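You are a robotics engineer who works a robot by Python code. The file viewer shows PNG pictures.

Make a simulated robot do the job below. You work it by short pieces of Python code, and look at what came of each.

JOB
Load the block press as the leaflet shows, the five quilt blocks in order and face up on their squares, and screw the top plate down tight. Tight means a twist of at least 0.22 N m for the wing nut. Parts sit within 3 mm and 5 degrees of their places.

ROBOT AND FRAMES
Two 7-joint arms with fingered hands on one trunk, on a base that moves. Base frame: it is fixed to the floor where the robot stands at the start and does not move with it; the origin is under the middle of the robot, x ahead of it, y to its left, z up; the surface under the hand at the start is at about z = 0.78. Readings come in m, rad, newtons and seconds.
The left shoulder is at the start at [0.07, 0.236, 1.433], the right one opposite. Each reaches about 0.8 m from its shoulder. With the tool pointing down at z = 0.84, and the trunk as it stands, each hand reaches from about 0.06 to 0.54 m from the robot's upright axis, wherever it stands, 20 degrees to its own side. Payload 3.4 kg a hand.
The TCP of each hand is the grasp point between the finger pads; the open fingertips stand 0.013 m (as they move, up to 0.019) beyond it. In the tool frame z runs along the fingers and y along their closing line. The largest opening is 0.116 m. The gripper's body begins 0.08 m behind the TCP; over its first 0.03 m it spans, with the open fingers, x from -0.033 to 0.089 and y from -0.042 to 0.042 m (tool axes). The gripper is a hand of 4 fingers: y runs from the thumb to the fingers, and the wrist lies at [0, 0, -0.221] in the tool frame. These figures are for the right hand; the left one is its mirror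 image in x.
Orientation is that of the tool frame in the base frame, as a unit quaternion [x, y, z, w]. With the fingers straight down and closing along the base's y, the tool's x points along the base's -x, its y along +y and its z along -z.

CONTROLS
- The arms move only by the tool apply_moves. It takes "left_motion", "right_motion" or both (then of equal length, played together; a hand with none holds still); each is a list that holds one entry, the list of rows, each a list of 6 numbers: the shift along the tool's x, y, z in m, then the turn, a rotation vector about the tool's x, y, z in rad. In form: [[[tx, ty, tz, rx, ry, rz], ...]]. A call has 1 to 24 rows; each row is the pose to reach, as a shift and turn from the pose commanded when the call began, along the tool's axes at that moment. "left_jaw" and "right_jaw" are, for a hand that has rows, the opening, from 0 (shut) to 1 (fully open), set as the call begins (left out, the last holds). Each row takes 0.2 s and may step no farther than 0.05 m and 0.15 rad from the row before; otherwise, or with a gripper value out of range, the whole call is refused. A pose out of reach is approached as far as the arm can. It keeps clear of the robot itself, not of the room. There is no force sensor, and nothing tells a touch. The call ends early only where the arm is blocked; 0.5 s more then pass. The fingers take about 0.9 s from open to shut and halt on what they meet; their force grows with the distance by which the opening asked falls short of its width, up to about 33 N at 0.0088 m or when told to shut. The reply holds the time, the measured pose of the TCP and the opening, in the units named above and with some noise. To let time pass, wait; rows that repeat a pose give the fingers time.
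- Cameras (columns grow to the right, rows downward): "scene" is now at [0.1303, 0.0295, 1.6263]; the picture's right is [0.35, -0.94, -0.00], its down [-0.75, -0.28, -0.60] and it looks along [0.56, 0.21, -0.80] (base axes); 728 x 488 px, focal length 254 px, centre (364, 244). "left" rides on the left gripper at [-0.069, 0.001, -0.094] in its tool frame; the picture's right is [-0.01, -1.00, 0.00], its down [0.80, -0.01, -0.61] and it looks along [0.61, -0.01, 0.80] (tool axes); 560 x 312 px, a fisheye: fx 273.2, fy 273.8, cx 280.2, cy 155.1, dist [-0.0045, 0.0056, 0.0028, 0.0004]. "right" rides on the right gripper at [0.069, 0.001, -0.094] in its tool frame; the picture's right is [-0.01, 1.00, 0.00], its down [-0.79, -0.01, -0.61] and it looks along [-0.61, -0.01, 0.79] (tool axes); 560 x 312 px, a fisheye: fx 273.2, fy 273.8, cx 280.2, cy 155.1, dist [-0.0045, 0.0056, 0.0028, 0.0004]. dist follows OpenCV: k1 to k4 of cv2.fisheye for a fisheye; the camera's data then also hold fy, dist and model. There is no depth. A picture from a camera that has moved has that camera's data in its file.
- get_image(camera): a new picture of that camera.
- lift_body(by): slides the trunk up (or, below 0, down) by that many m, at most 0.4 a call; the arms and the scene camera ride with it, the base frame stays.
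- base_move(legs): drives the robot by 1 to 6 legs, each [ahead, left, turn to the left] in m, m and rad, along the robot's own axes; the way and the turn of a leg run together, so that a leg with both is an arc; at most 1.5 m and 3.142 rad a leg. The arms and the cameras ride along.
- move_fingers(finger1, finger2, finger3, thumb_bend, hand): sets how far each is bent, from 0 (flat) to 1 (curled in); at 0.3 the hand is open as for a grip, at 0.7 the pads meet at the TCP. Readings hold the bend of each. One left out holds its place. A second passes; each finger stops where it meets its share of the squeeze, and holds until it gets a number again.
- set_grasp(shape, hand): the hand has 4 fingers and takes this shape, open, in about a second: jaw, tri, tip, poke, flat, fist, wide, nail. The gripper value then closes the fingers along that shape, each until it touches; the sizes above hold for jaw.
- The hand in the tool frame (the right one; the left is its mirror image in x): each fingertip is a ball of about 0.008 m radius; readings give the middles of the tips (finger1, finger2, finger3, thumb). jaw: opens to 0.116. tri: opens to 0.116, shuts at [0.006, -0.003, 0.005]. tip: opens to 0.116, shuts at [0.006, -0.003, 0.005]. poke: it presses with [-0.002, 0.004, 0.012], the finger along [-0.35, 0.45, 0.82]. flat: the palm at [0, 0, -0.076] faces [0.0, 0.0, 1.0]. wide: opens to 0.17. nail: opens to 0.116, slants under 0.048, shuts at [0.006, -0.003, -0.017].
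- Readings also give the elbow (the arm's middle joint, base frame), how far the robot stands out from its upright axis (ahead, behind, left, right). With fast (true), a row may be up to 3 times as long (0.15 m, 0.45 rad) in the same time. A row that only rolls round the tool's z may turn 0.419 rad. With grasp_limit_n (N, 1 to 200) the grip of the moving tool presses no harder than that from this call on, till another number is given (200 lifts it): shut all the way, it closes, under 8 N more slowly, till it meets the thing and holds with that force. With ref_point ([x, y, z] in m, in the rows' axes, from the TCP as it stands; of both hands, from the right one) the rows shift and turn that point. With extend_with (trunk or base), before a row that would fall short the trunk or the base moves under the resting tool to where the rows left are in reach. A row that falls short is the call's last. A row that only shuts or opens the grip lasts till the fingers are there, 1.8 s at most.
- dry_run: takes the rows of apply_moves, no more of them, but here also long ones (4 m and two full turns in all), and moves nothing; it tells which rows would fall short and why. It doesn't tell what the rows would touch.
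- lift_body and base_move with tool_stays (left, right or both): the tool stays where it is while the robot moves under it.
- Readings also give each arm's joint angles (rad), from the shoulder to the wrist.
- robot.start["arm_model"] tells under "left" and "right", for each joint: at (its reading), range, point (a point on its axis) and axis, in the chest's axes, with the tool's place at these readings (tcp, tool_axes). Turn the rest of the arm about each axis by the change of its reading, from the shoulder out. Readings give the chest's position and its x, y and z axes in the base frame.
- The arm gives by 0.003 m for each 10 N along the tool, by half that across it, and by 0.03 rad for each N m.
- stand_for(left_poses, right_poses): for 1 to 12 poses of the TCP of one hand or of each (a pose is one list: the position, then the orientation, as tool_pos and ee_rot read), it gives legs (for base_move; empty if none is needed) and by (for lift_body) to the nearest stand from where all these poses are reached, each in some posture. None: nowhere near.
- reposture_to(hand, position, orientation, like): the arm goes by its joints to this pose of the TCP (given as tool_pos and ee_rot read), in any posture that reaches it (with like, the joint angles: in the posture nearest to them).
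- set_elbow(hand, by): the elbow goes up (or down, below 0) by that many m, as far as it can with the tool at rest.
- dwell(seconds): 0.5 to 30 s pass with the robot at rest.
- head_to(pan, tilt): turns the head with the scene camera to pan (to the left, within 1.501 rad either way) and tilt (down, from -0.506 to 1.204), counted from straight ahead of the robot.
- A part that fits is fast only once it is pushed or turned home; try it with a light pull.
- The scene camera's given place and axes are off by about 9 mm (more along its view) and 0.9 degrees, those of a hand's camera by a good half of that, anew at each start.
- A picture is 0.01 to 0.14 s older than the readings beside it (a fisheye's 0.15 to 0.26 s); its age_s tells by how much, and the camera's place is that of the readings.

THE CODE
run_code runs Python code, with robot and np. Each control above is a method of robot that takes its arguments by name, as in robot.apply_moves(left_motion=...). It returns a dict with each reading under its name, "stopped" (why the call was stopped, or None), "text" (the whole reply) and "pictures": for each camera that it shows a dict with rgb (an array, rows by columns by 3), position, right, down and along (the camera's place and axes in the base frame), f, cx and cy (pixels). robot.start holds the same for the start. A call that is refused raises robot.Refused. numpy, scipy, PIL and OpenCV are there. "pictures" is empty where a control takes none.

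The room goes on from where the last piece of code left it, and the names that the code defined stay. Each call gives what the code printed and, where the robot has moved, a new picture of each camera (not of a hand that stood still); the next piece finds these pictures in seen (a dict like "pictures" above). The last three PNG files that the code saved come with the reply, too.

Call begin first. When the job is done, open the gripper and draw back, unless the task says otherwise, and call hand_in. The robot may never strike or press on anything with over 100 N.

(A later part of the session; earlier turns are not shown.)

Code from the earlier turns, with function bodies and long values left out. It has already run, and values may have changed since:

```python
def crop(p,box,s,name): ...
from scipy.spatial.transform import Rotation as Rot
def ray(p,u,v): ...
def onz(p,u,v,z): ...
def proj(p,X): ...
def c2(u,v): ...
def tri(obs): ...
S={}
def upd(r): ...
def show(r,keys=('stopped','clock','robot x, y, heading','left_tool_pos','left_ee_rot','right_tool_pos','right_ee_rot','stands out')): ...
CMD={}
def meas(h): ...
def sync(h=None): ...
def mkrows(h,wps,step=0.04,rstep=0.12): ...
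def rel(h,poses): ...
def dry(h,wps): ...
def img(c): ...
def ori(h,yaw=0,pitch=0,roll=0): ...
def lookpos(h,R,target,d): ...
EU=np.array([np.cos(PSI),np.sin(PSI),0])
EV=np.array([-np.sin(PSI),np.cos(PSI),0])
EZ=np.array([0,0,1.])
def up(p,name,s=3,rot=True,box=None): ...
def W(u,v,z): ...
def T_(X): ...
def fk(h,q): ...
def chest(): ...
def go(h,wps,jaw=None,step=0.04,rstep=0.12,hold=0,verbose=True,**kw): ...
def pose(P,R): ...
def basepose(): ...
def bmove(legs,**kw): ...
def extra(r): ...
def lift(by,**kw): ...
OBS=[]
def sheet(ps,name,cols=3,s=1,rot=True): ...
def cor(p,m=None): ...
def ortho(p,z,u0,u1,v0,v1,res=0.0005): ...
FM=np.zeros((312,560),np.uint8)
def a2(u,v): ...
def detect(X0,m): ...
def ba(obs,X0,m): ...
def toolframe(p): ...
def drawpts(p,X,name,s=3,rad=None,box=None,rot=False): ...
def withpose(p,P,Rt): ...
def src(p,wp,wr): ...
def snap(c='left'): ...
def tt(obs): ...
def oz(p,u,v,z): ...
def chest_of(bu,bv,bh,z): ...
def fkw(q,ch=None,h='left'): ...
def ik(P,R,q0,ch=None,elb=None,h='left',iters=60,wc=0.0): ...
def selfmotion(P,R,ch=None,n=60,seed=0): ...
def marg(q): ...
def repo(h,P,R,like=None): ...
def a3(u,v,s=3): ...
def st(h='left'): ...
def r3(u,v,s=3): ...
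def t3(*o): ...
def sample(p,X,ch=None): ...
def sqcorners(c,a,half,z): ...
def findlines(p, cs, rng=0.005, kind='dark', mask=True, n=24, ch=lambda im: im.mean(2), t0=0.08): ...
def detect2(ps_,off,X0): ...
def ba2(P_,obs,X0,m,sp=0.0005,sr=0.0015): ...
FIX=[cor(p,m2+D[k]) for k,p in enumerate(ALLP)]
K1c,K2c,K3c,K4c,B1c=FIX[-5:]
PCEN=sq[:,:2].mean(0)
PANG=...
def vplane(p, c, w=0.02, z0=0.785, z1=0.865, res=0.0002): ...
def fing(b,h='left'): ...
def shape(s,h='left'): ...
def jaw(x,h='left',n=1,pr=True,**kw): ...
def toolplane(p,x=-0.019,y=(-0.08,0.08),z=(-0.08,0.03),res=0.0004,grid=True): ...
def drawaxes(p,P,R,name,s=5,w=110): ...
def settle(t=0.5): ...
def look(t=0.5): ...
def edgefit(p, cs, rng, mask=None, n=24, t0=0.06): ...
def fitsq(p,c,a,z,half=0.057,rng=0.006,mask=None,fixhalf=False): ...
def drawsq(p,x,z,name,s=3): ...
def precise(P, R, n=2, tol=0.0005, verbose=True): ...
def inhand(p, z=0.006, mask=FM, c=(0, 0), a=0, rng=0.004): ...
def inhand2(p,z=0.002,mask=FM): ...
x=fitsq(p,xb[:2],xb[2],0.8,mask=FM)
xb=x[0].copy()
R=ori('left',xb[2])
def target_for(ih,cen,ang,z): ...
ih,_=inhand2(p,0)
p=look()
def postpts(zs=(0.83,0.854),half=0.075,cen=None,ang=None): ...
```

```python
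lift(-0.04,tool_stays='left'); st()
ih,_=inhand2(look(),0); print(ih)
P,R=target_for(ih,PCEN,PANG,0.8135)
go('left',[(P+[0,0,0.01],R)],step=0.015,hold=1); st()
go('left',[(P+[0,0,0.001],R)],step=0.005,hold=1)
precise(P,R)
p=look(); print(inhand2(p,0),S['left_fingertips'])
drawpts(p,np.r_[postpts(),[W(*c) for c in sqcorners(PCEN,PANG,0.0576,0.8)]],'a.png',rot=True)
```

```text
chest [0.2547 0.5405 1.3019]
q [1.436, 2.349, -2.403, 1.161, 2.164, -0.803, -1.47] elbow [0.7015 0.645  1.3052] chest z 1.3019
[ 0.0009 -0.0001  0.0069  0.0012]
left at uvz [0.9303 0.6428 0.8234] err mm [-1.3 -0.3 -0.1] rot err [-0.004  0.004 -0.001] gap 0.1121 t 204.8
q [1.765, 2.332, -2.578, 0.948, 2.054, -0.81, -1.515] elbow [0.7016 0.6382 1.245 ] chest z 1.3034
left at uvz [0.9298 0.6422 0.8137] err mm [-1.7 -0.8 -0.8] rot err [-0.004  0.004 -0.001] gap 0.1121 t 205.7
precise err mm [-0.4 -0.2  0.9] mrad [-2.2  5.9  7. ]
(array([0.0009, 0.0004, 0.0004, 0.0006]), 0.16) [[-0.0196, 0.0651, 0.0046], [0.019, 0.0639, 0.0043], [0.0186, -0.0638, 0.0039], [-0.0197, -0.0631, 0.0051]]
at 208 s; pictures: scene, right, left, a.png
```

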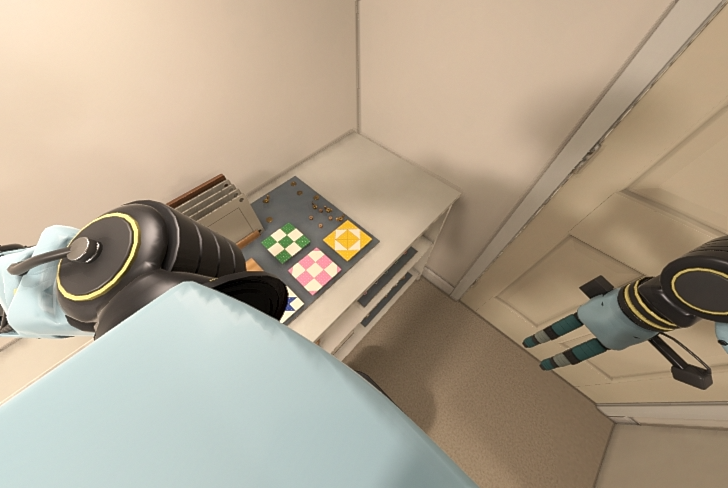

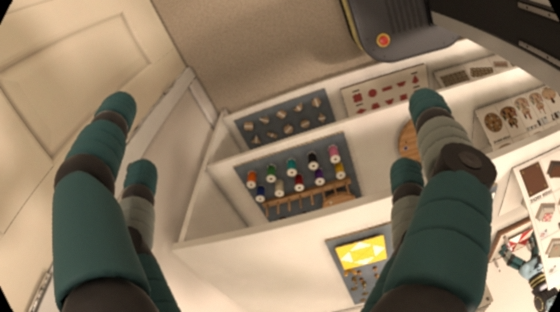

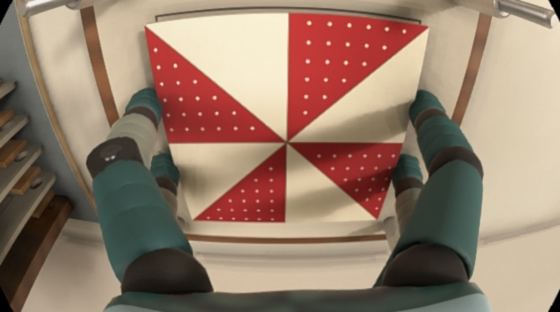

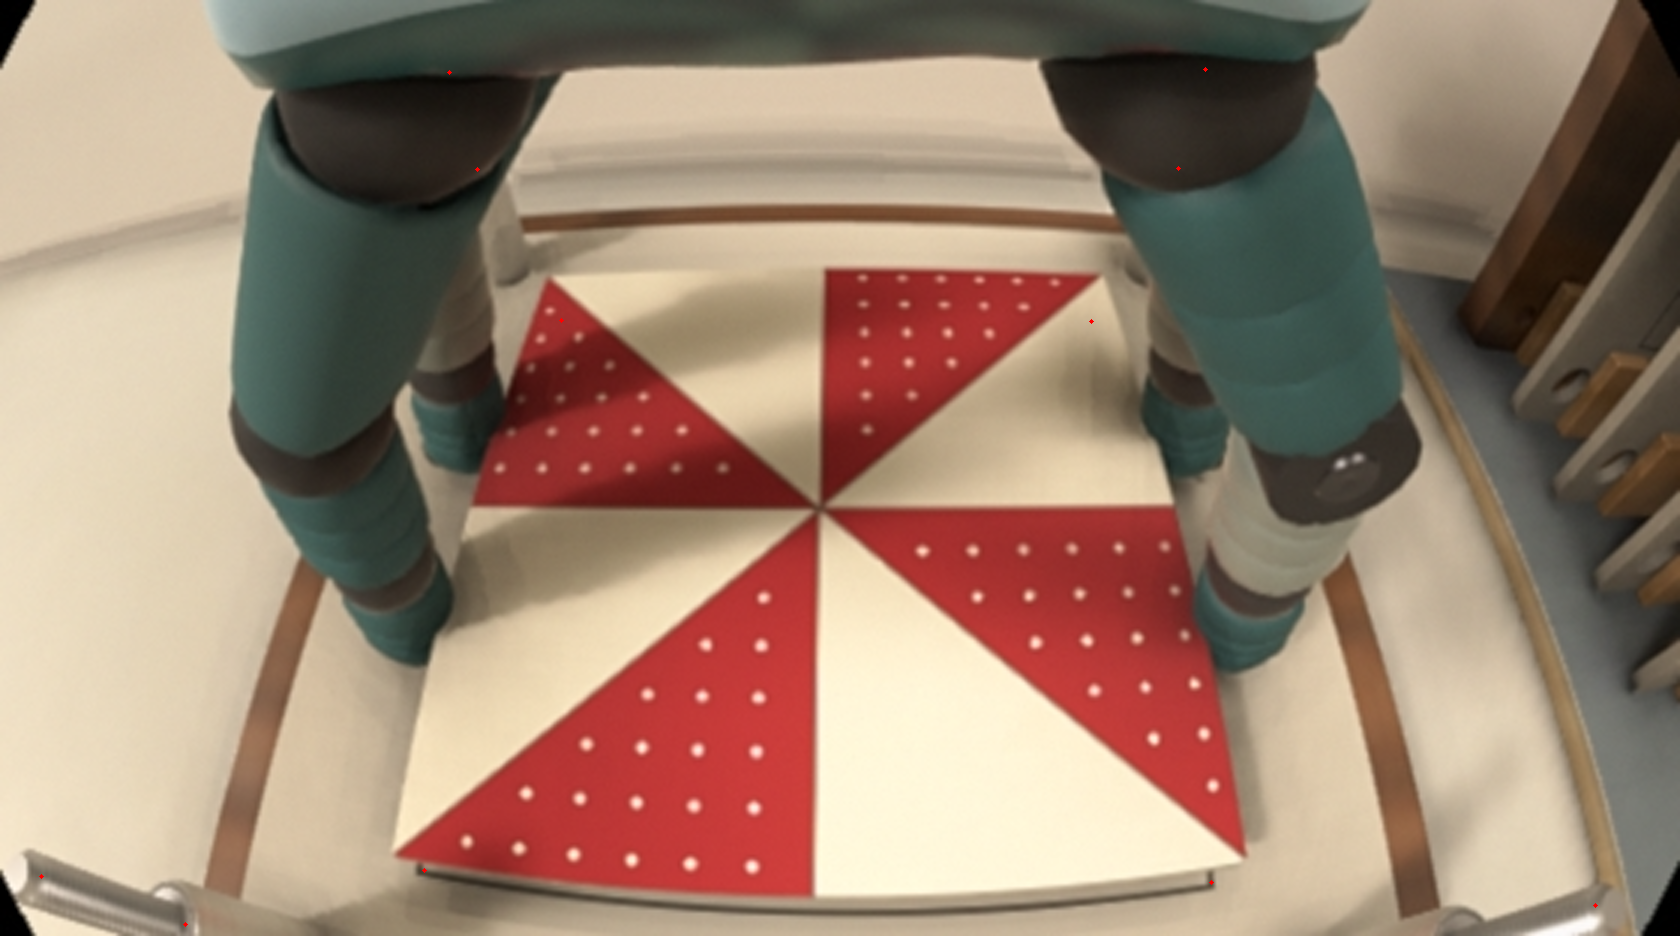

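```python
go('left',[(CMD['left'][0]+[0,0,-0.0012],None)],hold=1)
jaw(0.72,n=4)
p=look(); x=fitsq(p,PCEN,PANG,0.8025,mask=FM); print(x,(x[0][:2]-PCEN)*1e3)
go('left',[(CMD['left'][0]+[0,0,0.02],None,0.01),(W(0.895,0.643,0.885),None)],jaw=0.8,hold=1)
p=look(); x=fitsq(p,PCEN,PANG,0.8025,mask=FM); print(x,(x[0][:2]-PCEN)*1e3); up(p,'a.png')
```

```text
left at uvz [0.9319 0.6439 0.8127] err mm [-2.3  0.6  0. ] rot err [-0.002  0.006  0.004] gap 0.1115 t 208.2
jaw 0.72 bend [0.26, 0.26, 0.27, 0.27] gap 0.1195 [[-0.0194, 0.0704, 0.003], [0.0188, 0.0699, 0.0029], [0.0193, -0.0692, 0.0026], [-0.0192, -0.069, 0.0032]] t 209.9
(array([ 0.9333,  0.6432, -0.0015,  0.0574]), [24, 11, 24, 14], 0.1) [0.8299 0.2731]
left at uvz [0.8938 0.6436 0.8847] err mm [-1.2  0.6 -0.3] rot err [-0.     0.004  0.004] gap 0.1354 t 211.9
(array([0.9333, 0.6429, 0.001 , 0.0573]), [24, 24, 24, 24], 0.21) [0.8376 0.0016]
at 212 s; pictures: scene, left, a.png
```

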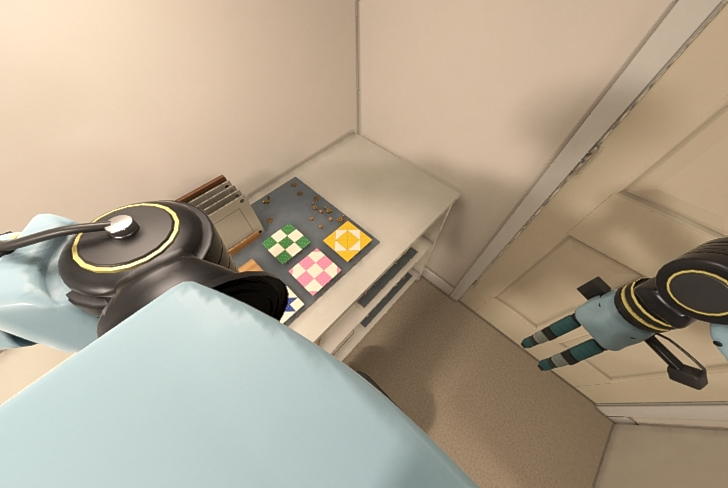

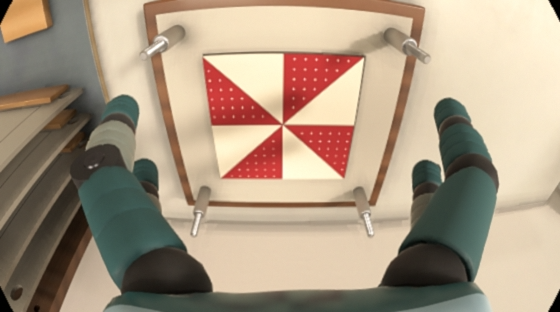

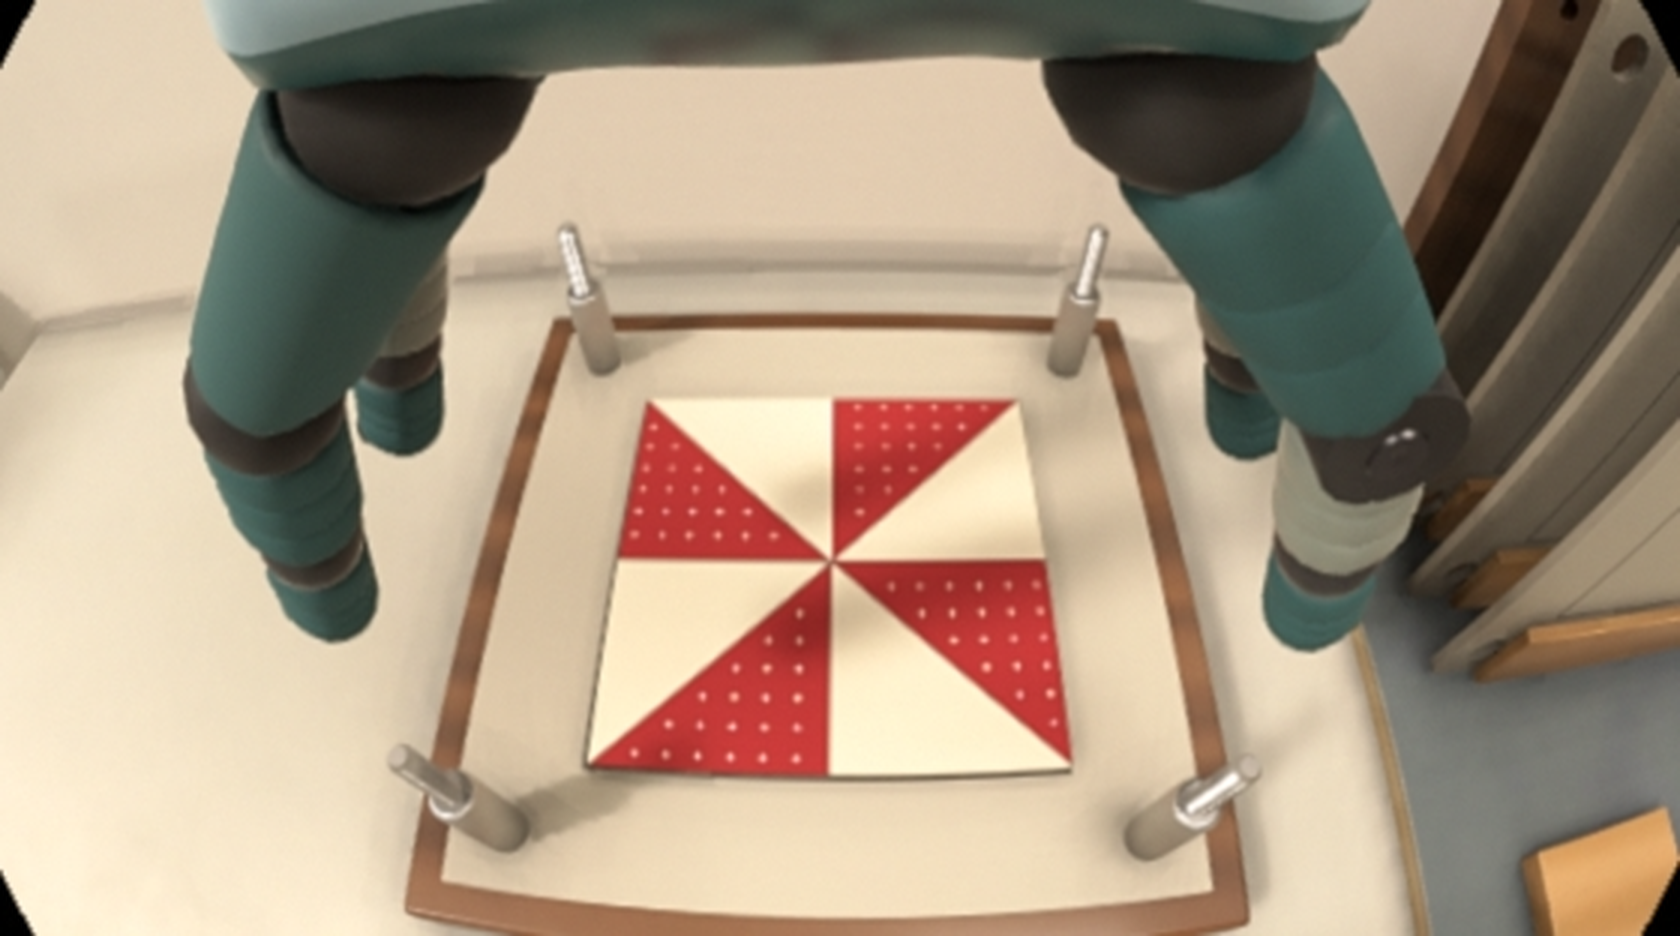

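```python
RED=x
def uplane(p,u,v=(0.27,0.47),z=(0.78,0.98),res=0.0004,grid=0.01):
    vs=np.arange(v[1],v[0],-res); zs=np.arange(z[1],z[0],-res)
    X=u*EU+vs[None,:,None]*EV+zs[:,None,None]*EZ
    im,px=sample(p,X); im=np.clip(im,0,255).astype(np.uint8).copy()
    im[(px[...,0]<0)|(px[...,0]>559)|(px[...,1]<0)|(px[...,1]>311)]=0
    if grid:
        for j in range(0,im.shape[1],int(round(grid/res))): im[:8,j]=(0,0,255); im[-8:,j]=(0,0,255)
        for i in range(0,im.shape[0],int(round(grid/res))): im[i,:8]=(0,0,255); im[i,-8:]=(0,0,255)
    return im
for n,a,b in [('s1',(688,420),(741,330)),('s2',(787,420),(824,300)),('s3',(888,420),(897,274)),('s4',(991,420),(963,256)),('plate',(1103,420),(1026,236))]:
    print(n,'near top corner',t3((K2c,*a),(K3c,*b)))
for n,a,b in [('s1',(758,200),(537,184)),('s2',(818,200),(595,171)),('s3',(879,199),(648,158)),('s4',(939,200),(699,147)),('plate',(1008,203),(757,134))]:
    print(n,'far top corner',t3((K2c,*a),(K3c,*b)))
go('left',[(W(0.90,0.62,1.0),None),(W(0.87,0.50,1.02),None),(W(0.78,0.37,1.0),ori('left',0,0.3))],hold=1); st()
shape('wide')
F1=look()
sheet([uplane(F1,0.8925),uplane(K3c,0.8925),uplane(FIX[7],0.8925)],'a.png',3,1,False); up(F1,'b.png')
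```

```text
s1 near top corner (array([0.8947, 0.2826, 0.9668]), [[-0.1, -1.0], [0.4, 0.9]])
s2 near top corner (array([0.9212, 0.2809, 0.9681]), [[-0.1, -1.1], [0.4, 0.9]])
s3 near top corner (array([0.9473, 0.2795, 0.9694]), [[-0.1, -1.0], [0.4, 0.8]])
s4 near top corner (array([0.974 , 0.2786, 0.9695]), [[-0.1, -1.8], [0.6, 1.4]])
plate near top corner (array([1.0044, 0.2784, 0.97  ]), [[-0.1, -2.1], [0.7, 1.5]])
s1 far top corner (array([0.897 , 0.4533, 0.9687]), [[0.0, 0.2], [-0.1, -0.2]])
s2 far top corner (array([0.9237, 0.4511, 0.9686]), [[-0.0, -0.3], [0.1, 0.2]])
s3 far top corner (array([0.9505, 0.4522, 0.9685]), [[-0.1, -0.6], [0.2, 0.5]])
s4 far top corner (array([0.9769, 0.4517, 0.9684]), [[-0.1, -0.8], [0.3, 0.7]])
plate far top corner (array([1.0072, 0.4481, 0.9696]), [[-0.1, -0.8], [0.2, 0.7]])
left at uvz [0.7774 0.3684 1.0004] err mm [-2.6 -1.6  0.4] rot err [0.001 0.003 0.002] gap 0.1355 t 215.7
q [0.131, 2.461, -1.236, 2.423, 1.115, -0.45, 0.674] elbow [0.6833 0.4818 1.4941] chest z 1.3005
wide bend [0.0, 0.0, 0.0, 0.04] gap 0.168 [[-0.0189, 0.0922, -0.0118], [0.0187, 0.0932, -0.0145], [0.0199, -0.0926, -0.0129], [-0.019, -0.093, -0.0135]]
at 217 s; pictures: scene, left, a.png, b.png
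```

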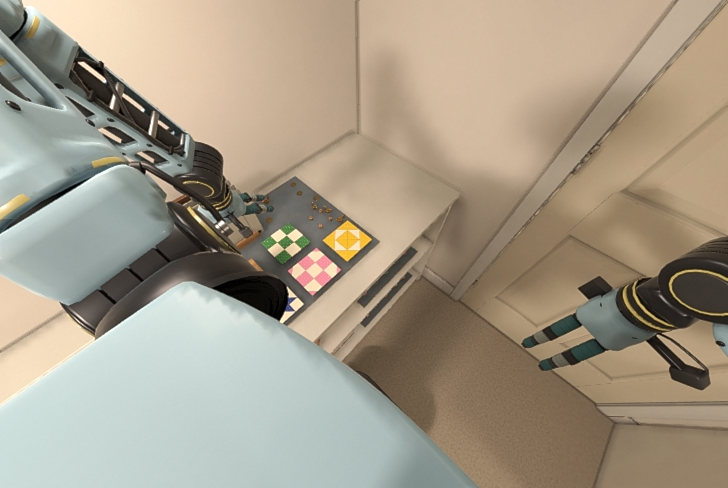

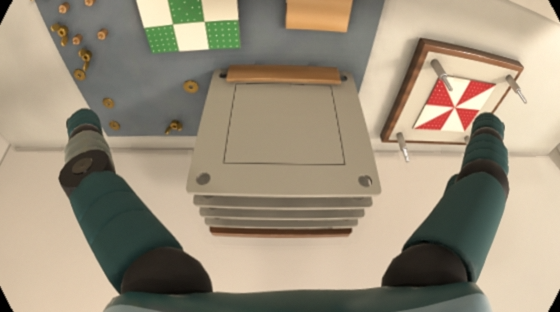

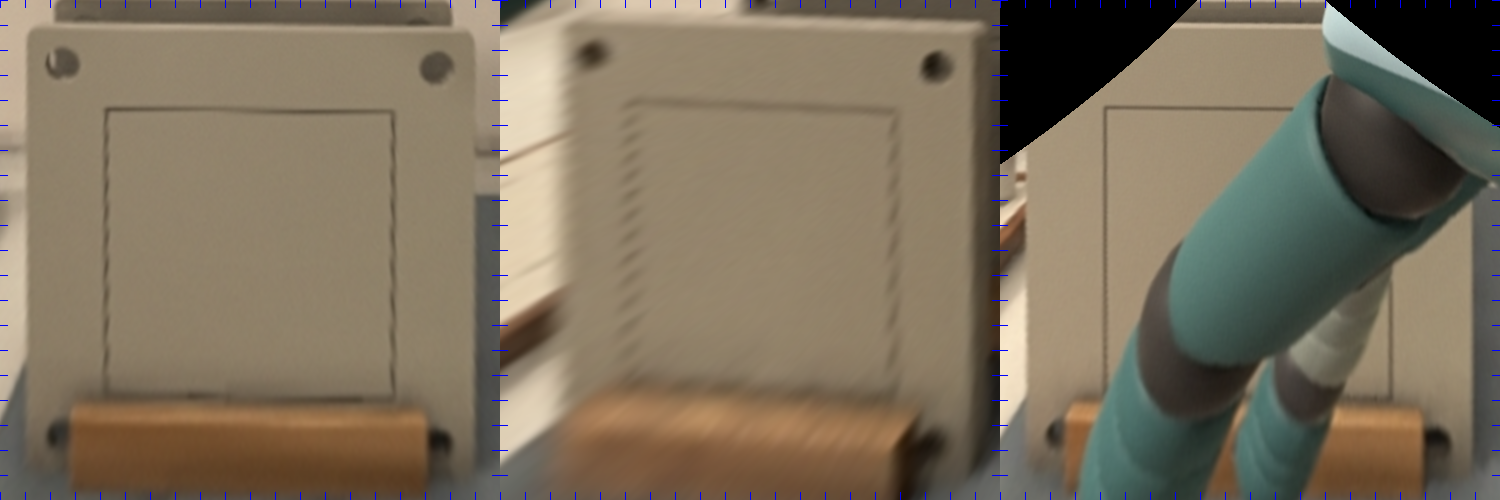

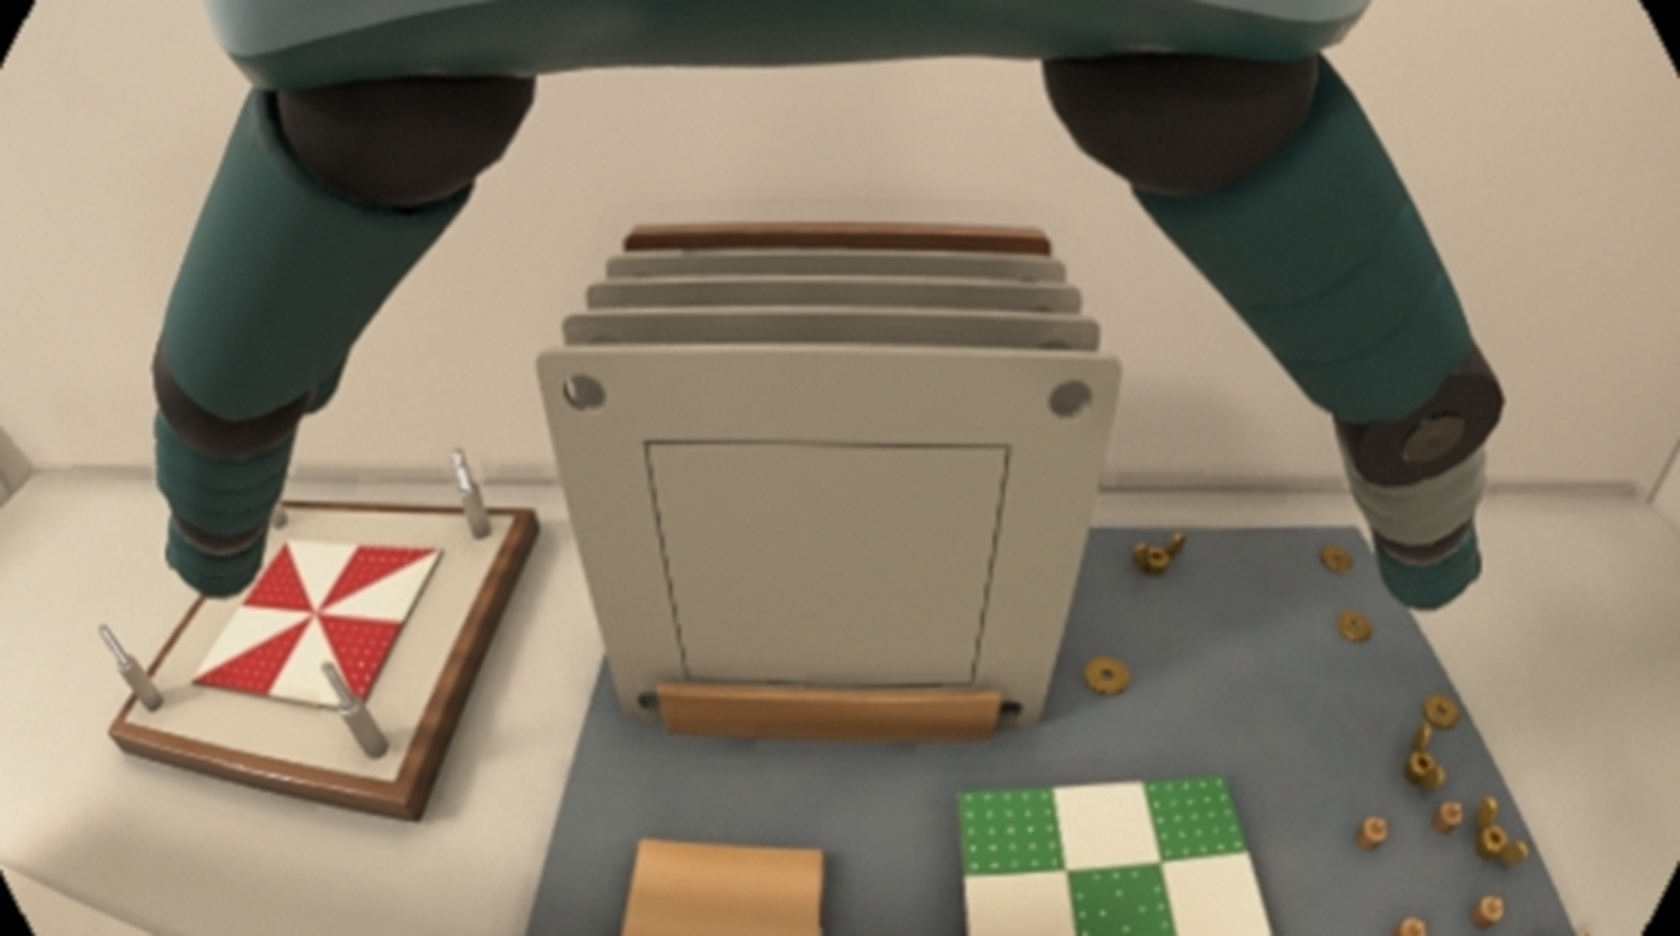

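```python
shape('jaw')
lift(0.11,tool_stays='left'); st()
bmove([[-0.12,0,0]],tool_stays='left'); st()
def plateR(n,d,beta):
    n=np.array(n,float); d=np.array(d,float)
    y=n*np.cos(beta)+d*np.sin(beta); z=-n*np.sin(beta)+d*np.cos(beta)
    return Rot.from_matrix(np.stack([np.cross(y,z),y,z],1))
RA=-0.014
RN=-Rot.from_euler('z',RA).apply(EU)
BETA=np.radians(28); MT=np.array([0,-0.0115,0.0007])
Rr_=plateR(RN,-EZ,BETA)
M0=W(0.8955,0.3695,0.952)
P0=M0-Rr_.apply(MT)
q,e,pts=ik(P0+[0,0,0.06],Rr_,S['left_joint angles']); print(q,e,T_(pts[3]))
dry('left',[(W(0.85,0.40,1.03),ori('left',-0.8,0.2)),(P0+[0,0,0.06],Rr_),(P0,Rr_)])
```

```text
jaw bend [0.29, 0.29, 0.29, 0.31] gap 0.1151 [[-0.019, 0.0672, 0.0046], [0.0179, 0.0672, 0.0038], [0.0196, -0.0669, 0.0038], [-0.0195, -0.066, 0.0046]]
chest [0.2542 0.5376 1.4073]
q [0.215, 2.002, -1.396, 2.21, 0.688, -0.625, 0.956] elbow [0.7491 0.4793 1.4965] chest z 1.4073
base u,v,h [ 0.2566  0.6612 -1.582 ] t 223.5
q [0.253, 1.742, -1.051, 1.979, 1.038, -0.923, 0.62] elbow [0.7671 0.5737 1.4336] chest z 1.4075
[ 0.1357  1.7392 -0.9853  1.7461  0.9557 -0.8594 -1.038 ] 2.420917550969396e-09 [0.7655 0.572  1.4315]
every row is in reach
left fingertips at the last pose, as now bent (base frame): [[0.86, 0.316, 0.913], [0.857, 0.278, 0.914], [0.972, 0.267, 0.976], [0.976, 0.305, 0.976]]
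at 223 s; pictures: scene, right, left
```

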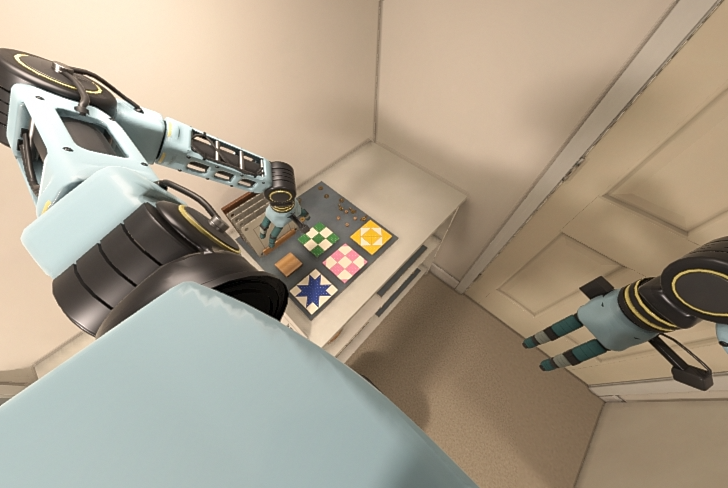

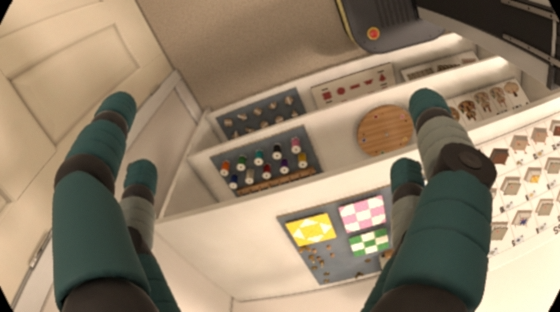

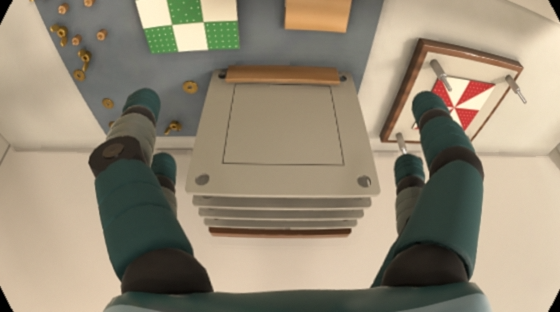

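```python
go('left',[(CMD['left'][0]+[0,0,0.02],None)],grasp_limit_n=200,jaw=1.0)
fing([0.66,0.66,0.605,0.605])
go('left',[(W(0.85,0.39,1.03),ori('left',-0.8,0.2)),(P0+[0,0,0.06],Rr_),(P0+[0,0,0.032],Rr_,0.015)],hold=1); st()
p=look()
def sheetpts(c,n,d,half=0.089,t=0.004):
    x=np.cross(n,d); o=[]
    for s_ in(-1,1):
        for a in np.linspace(-1,1,9):
            for k in (1,-1):
                o.append(c+n*k*t/2+x*a*half+d*s_*half); o.append(c+n*k*t/2+d*a*half+x*s_*half)
    return np.array(o)
SC=[W(0.8955+0.0265*i,0.3695-0.0004*i,0.879) for i in range(4)]
drawpts(p,np.r_[sheetpts(SC[0],RN,-EZ),sheetpts(SC[1],RN,-EZ)],'a.png',rot=True)
Pm,Rm=meas('left'); print(T_(Pm+Rm.apply(S['left_fingertips'])))
```

```text
left at uvz [0.7772 0.3686 1.0201] err mm [0.4 0.  0.3] rot err [-0.006 -0.002 -0.003] gap 0.1152 t 224.2
bend [0.65, 0.65, 0.58, 0.59] gap 0.0227 [[-0.019, 0.0151, 0.0044], [0.0191, 0.0154, 0.0049], [0.0191, -0.0245, 0.0061], [-0.0186, -0.0225, 0.0038]]
left at uvz [0.8851 0.3708 0.9804] err mm [0.1 1.2 1.2] rot err [0.002 0.003 0.001] gap 0.0213 t 229.9
q [0.052, 1.665, -0.937, 1.681, 0.901, -0.836, -1.009] elbow [0.7628 0.5668 1.4111] chest z 1.4075
[[0.875  0.39   0.9688]
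 [0.8742 0.3521 0.9702]
 [0.9062 0.3508 0.9864]
 [0.9069 0.3891 0.9874]]
at 230 s; pictures: scene, left, a.png
```

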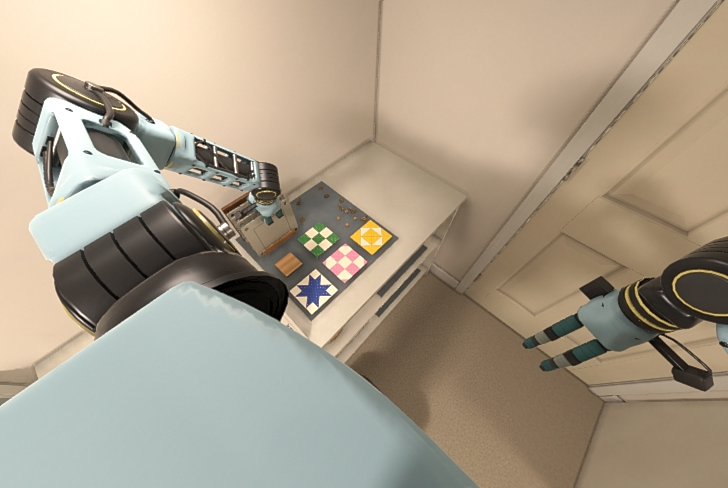

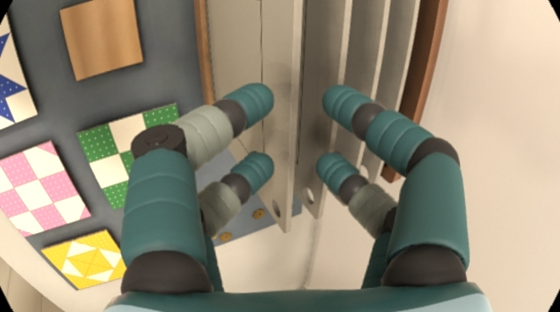

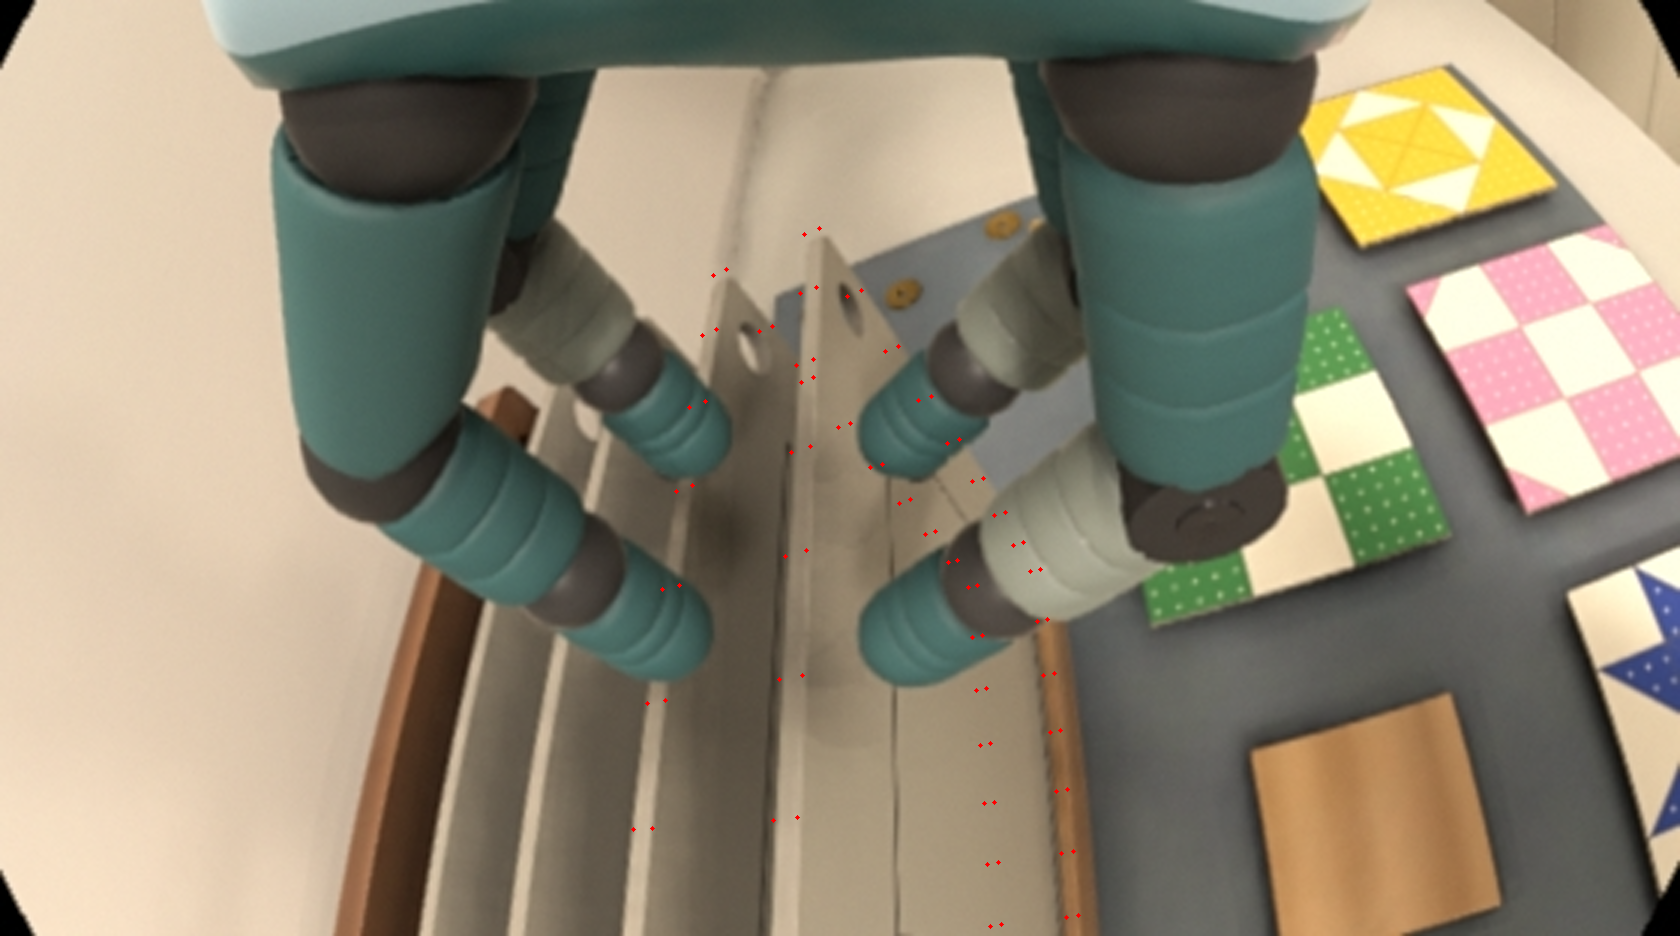

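```python
def tipsw(): 
    Pm,Rm=meas('left'); return T_(Pm+Rm.apply(S['left_fingertips']))
go('left',[(P0+W(0.002,-0.001,0.024),Rr_,0.005),(P0+W(0.002,-0.001,-0.001),Rr_,0.005)],hold=1)
print(tipsw())
p=look(); drawpts(p,np.r_[sheetpts(SC[0],RN,-EZ),sheetpts(SC[1],RN,-EZ)],'a.png',rot=True)
```

```text
left at uvz [0.8884 0.3678 0.9475] err mm [ 1.4 -0.9  1.3] rot err [0.002 0.003 0.001] gap 0.0213 t 232.2
[[0.8784 0.3869 0.9361]
 [0.8776 0.349  0.9375]
 [0.9096 0.3478 0.9537]
 [0.9103 0.3861 0.9547]]
at 233 s; pictures: scene, left, a.png
```

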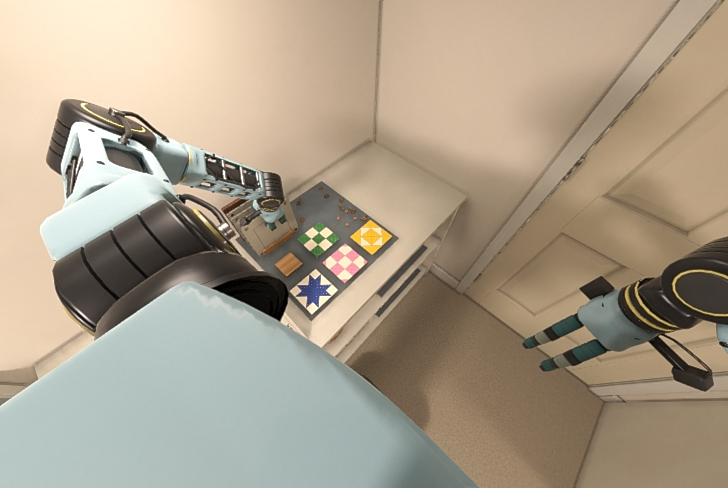

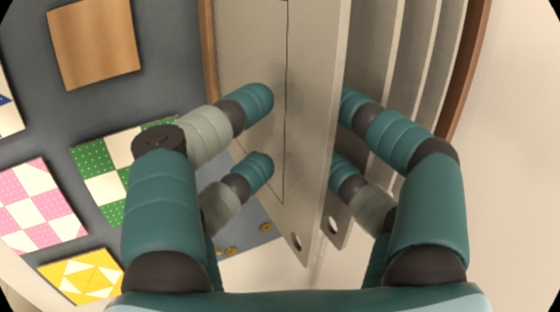

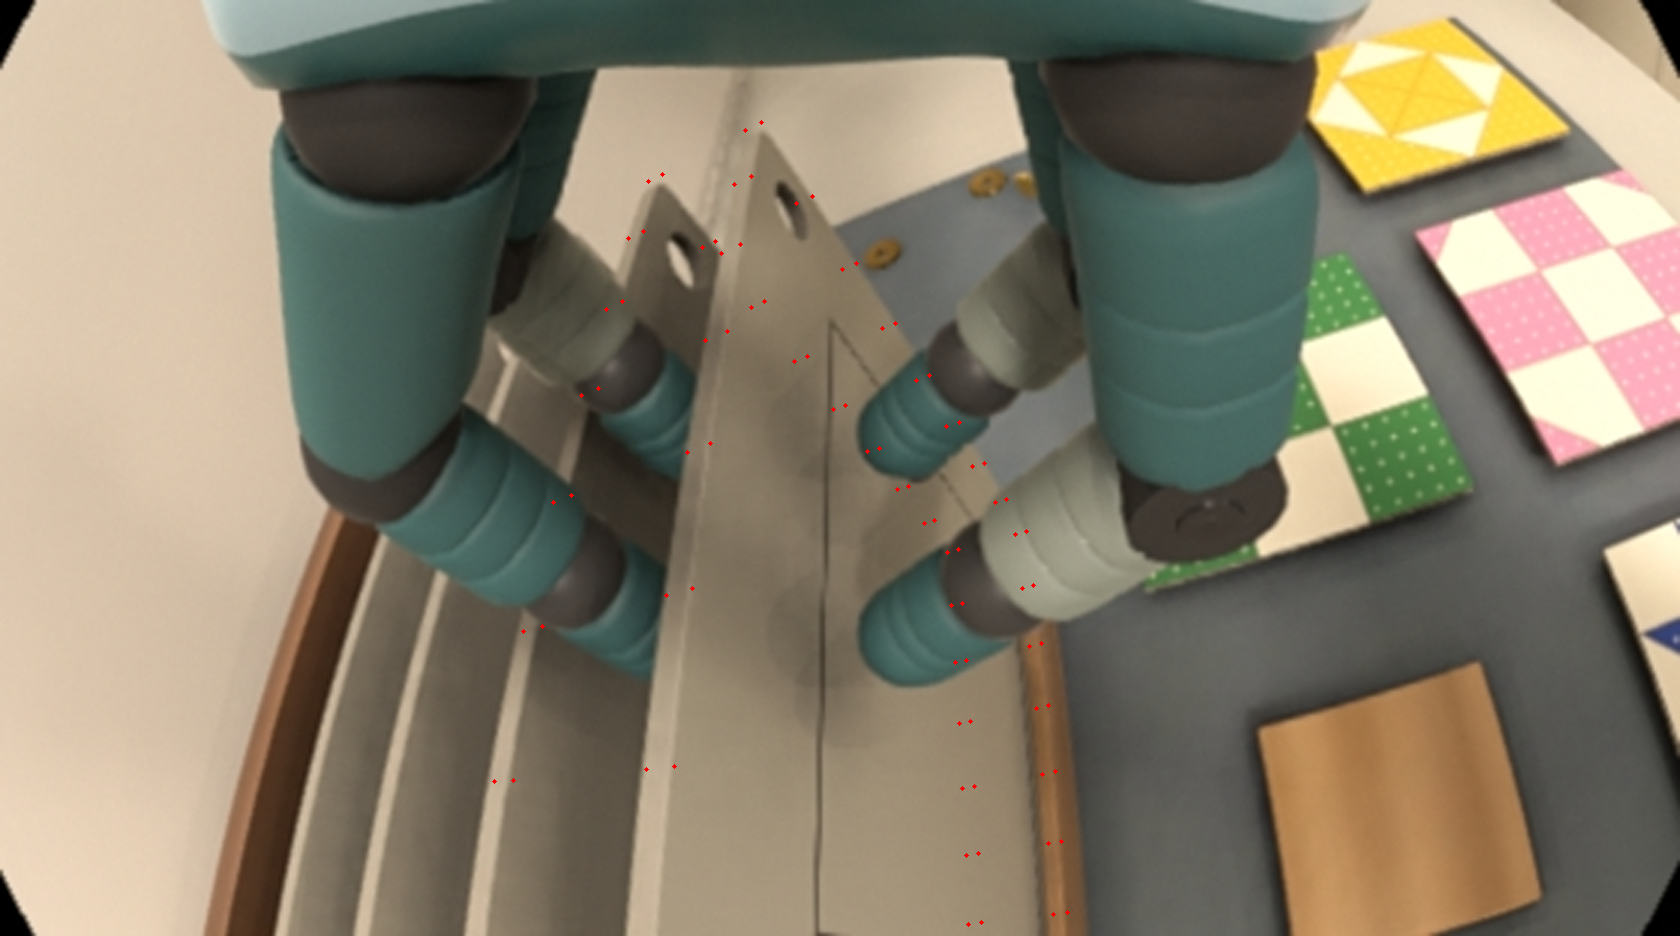

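```python
go('left',[(P0+W(-0.001,0,-0.003),Rr_,0.005)],hold=1); print(tipsw())
fing([0.77,0.77,None,None]); print(tipsw())
pA=look(); 
fing([None,None,0.72,0.72]); settle(1.0); print(S['left_bend'],S['left_fingertips']); print(tipsw())
p=look(); drawpts(p,np.r_[sheetpts(SC[0],RN,-EZ),sheetpts(SC[1],RN,-EZ)],'a.png',rot=True)
```

```text
left at uvz [0.8853 0.37   0.9453] err mm [1.3 0.4 1.1] rot err [0.002 0.003 0.001] gap 0.0213 t 233.2
[[0.8753 0.3892 0.9339]
 [0.8745 0.3513 0.9353]
 [0.9065 0.35   0.9515]
 [0.9072 0.3883 0.9525]]
bend [0.77, 0.77, 0.6, 0.6] gap 0.0059 [[-0.0192, -0.003, -0.0044], [0.0189, -0.0031, -0.0041], [0.0197, -0.0219, 0.0045], [-0.0186, -0.0225, 0.0038]]
[[0.8857 0.3897 0.9504]
 [0.8854 0.3516 0.9501]
 [0.9061 0.3505 0.9513]
 [0.9068 0.3888 0.9523]]
bend [0.75, 0.75, 0.67, 0.7] gap 0.0001 [[-0.0195, -0.0001, -0.0021], [0.0198, 0.0004, -0.0022], [0.0193, -0.0131, 0.0041], [-0.0194, -0.0113, 0.0076]]
[0.75, 0.75, 0.67, 0.7] [[-0.0195, -0.0001, -0.0021], [0.0198, 0.0004, -0.0022], [0.0187, -0.0127, 0.0055], [-0.0194, -0.0113, 0.0076]]
[[0.8831 0.3898 0.9508]
 [0.882  0.3505 0.9506]
 [0.8972 0.3514 0.9499]
 [0.8975 0.3895 0.9475]]
at 237 s; pictures: scene, left, a.png
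```

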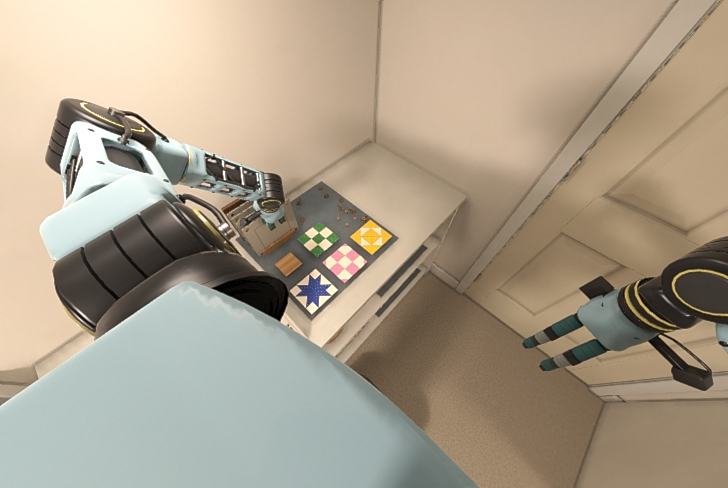

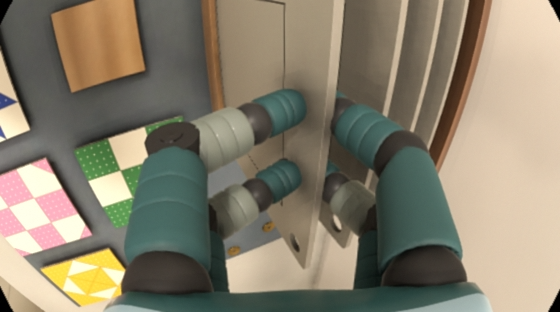

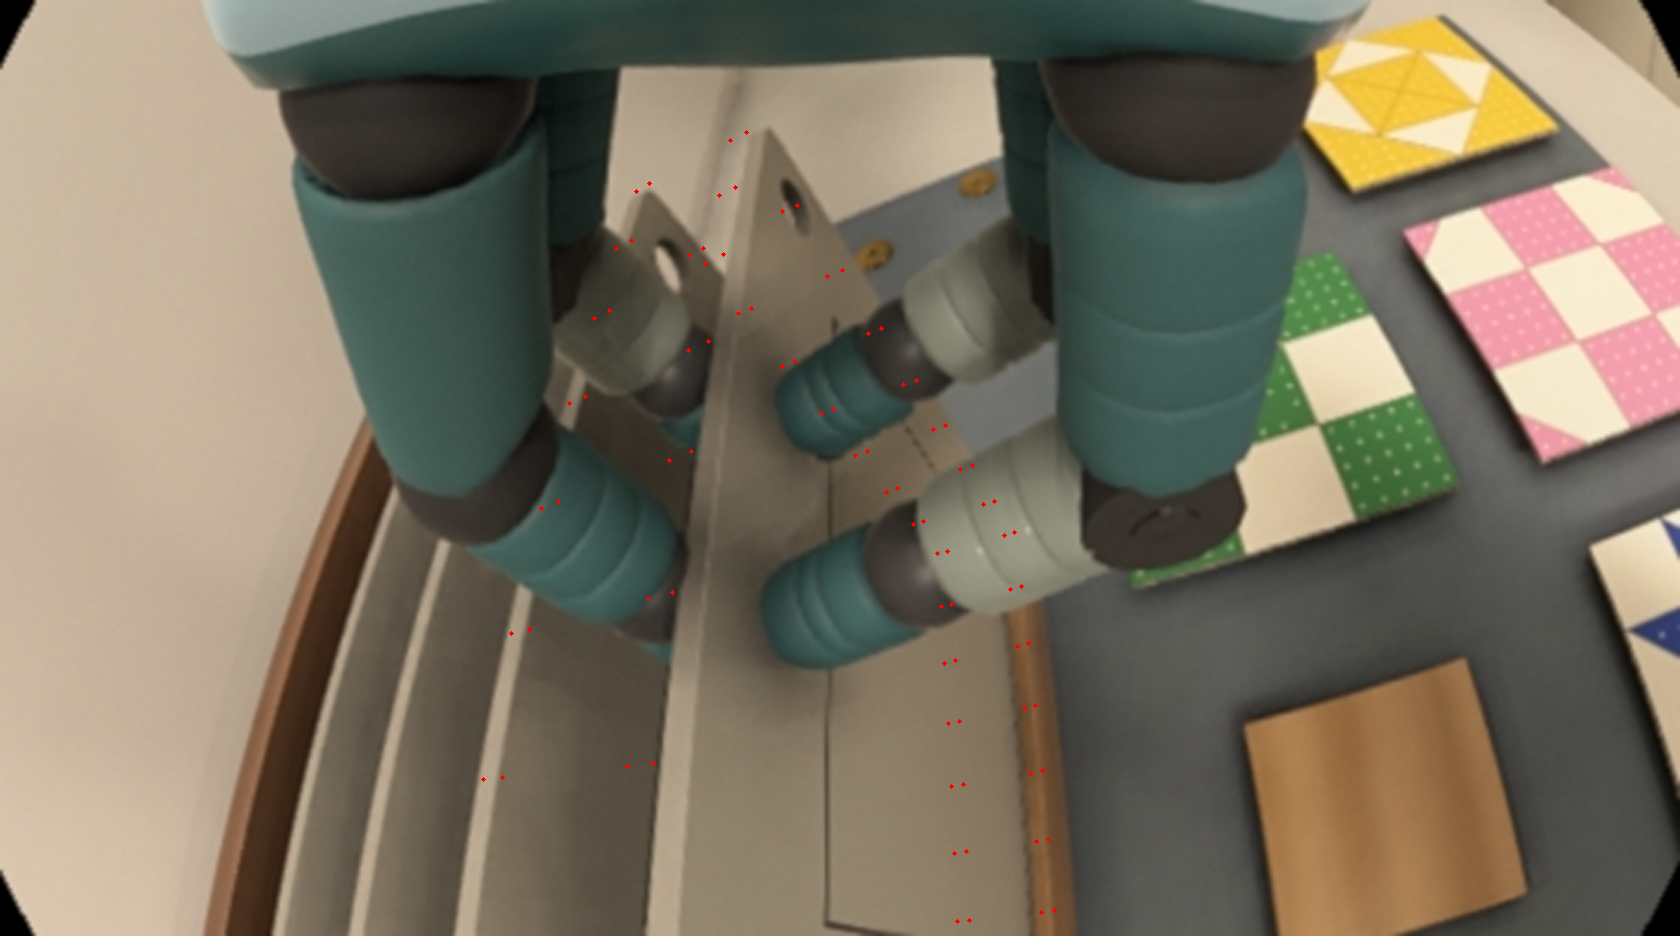

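```python
go('left',[(CMD['left'][0]+W(0.005,0,0),None,0.003),(CMD['left'][0]+W(0.005,0,0.036),None,0.006)],hold=1)
print(S['left_bend'],S['left_fingertips']); print(tipsw())
p=look(); drawpts(p,np.r_[sheetpts(SC[0]+[0,0,0.036],RN,-EZ)],'a.png',rot=True)
```

```text
left at uvz [0.8888 0.369  0.9813] err mm [-0.2 -0.6  1.1] rot err [-0.    -0.    -0.003] gap 0.0001 t 240.4
[0.74, 0.75, 0.66, 0.7] [[-0.0191, 0.0019, -0.0028], [0.0181, -0.0011, -0.0017], [0.0187, -0.0127, 0.0055], [-0.0186, -0.0094, 0.0071]]
[[0.8861 0.3882 0.9829]
 [0.8887 0.3509 0.9833]
 [0.9023 0.3501 0.9824]
 [0.9007 0.3874 0.9794]]
at 241 s; pictures: scene, left, a.png
```

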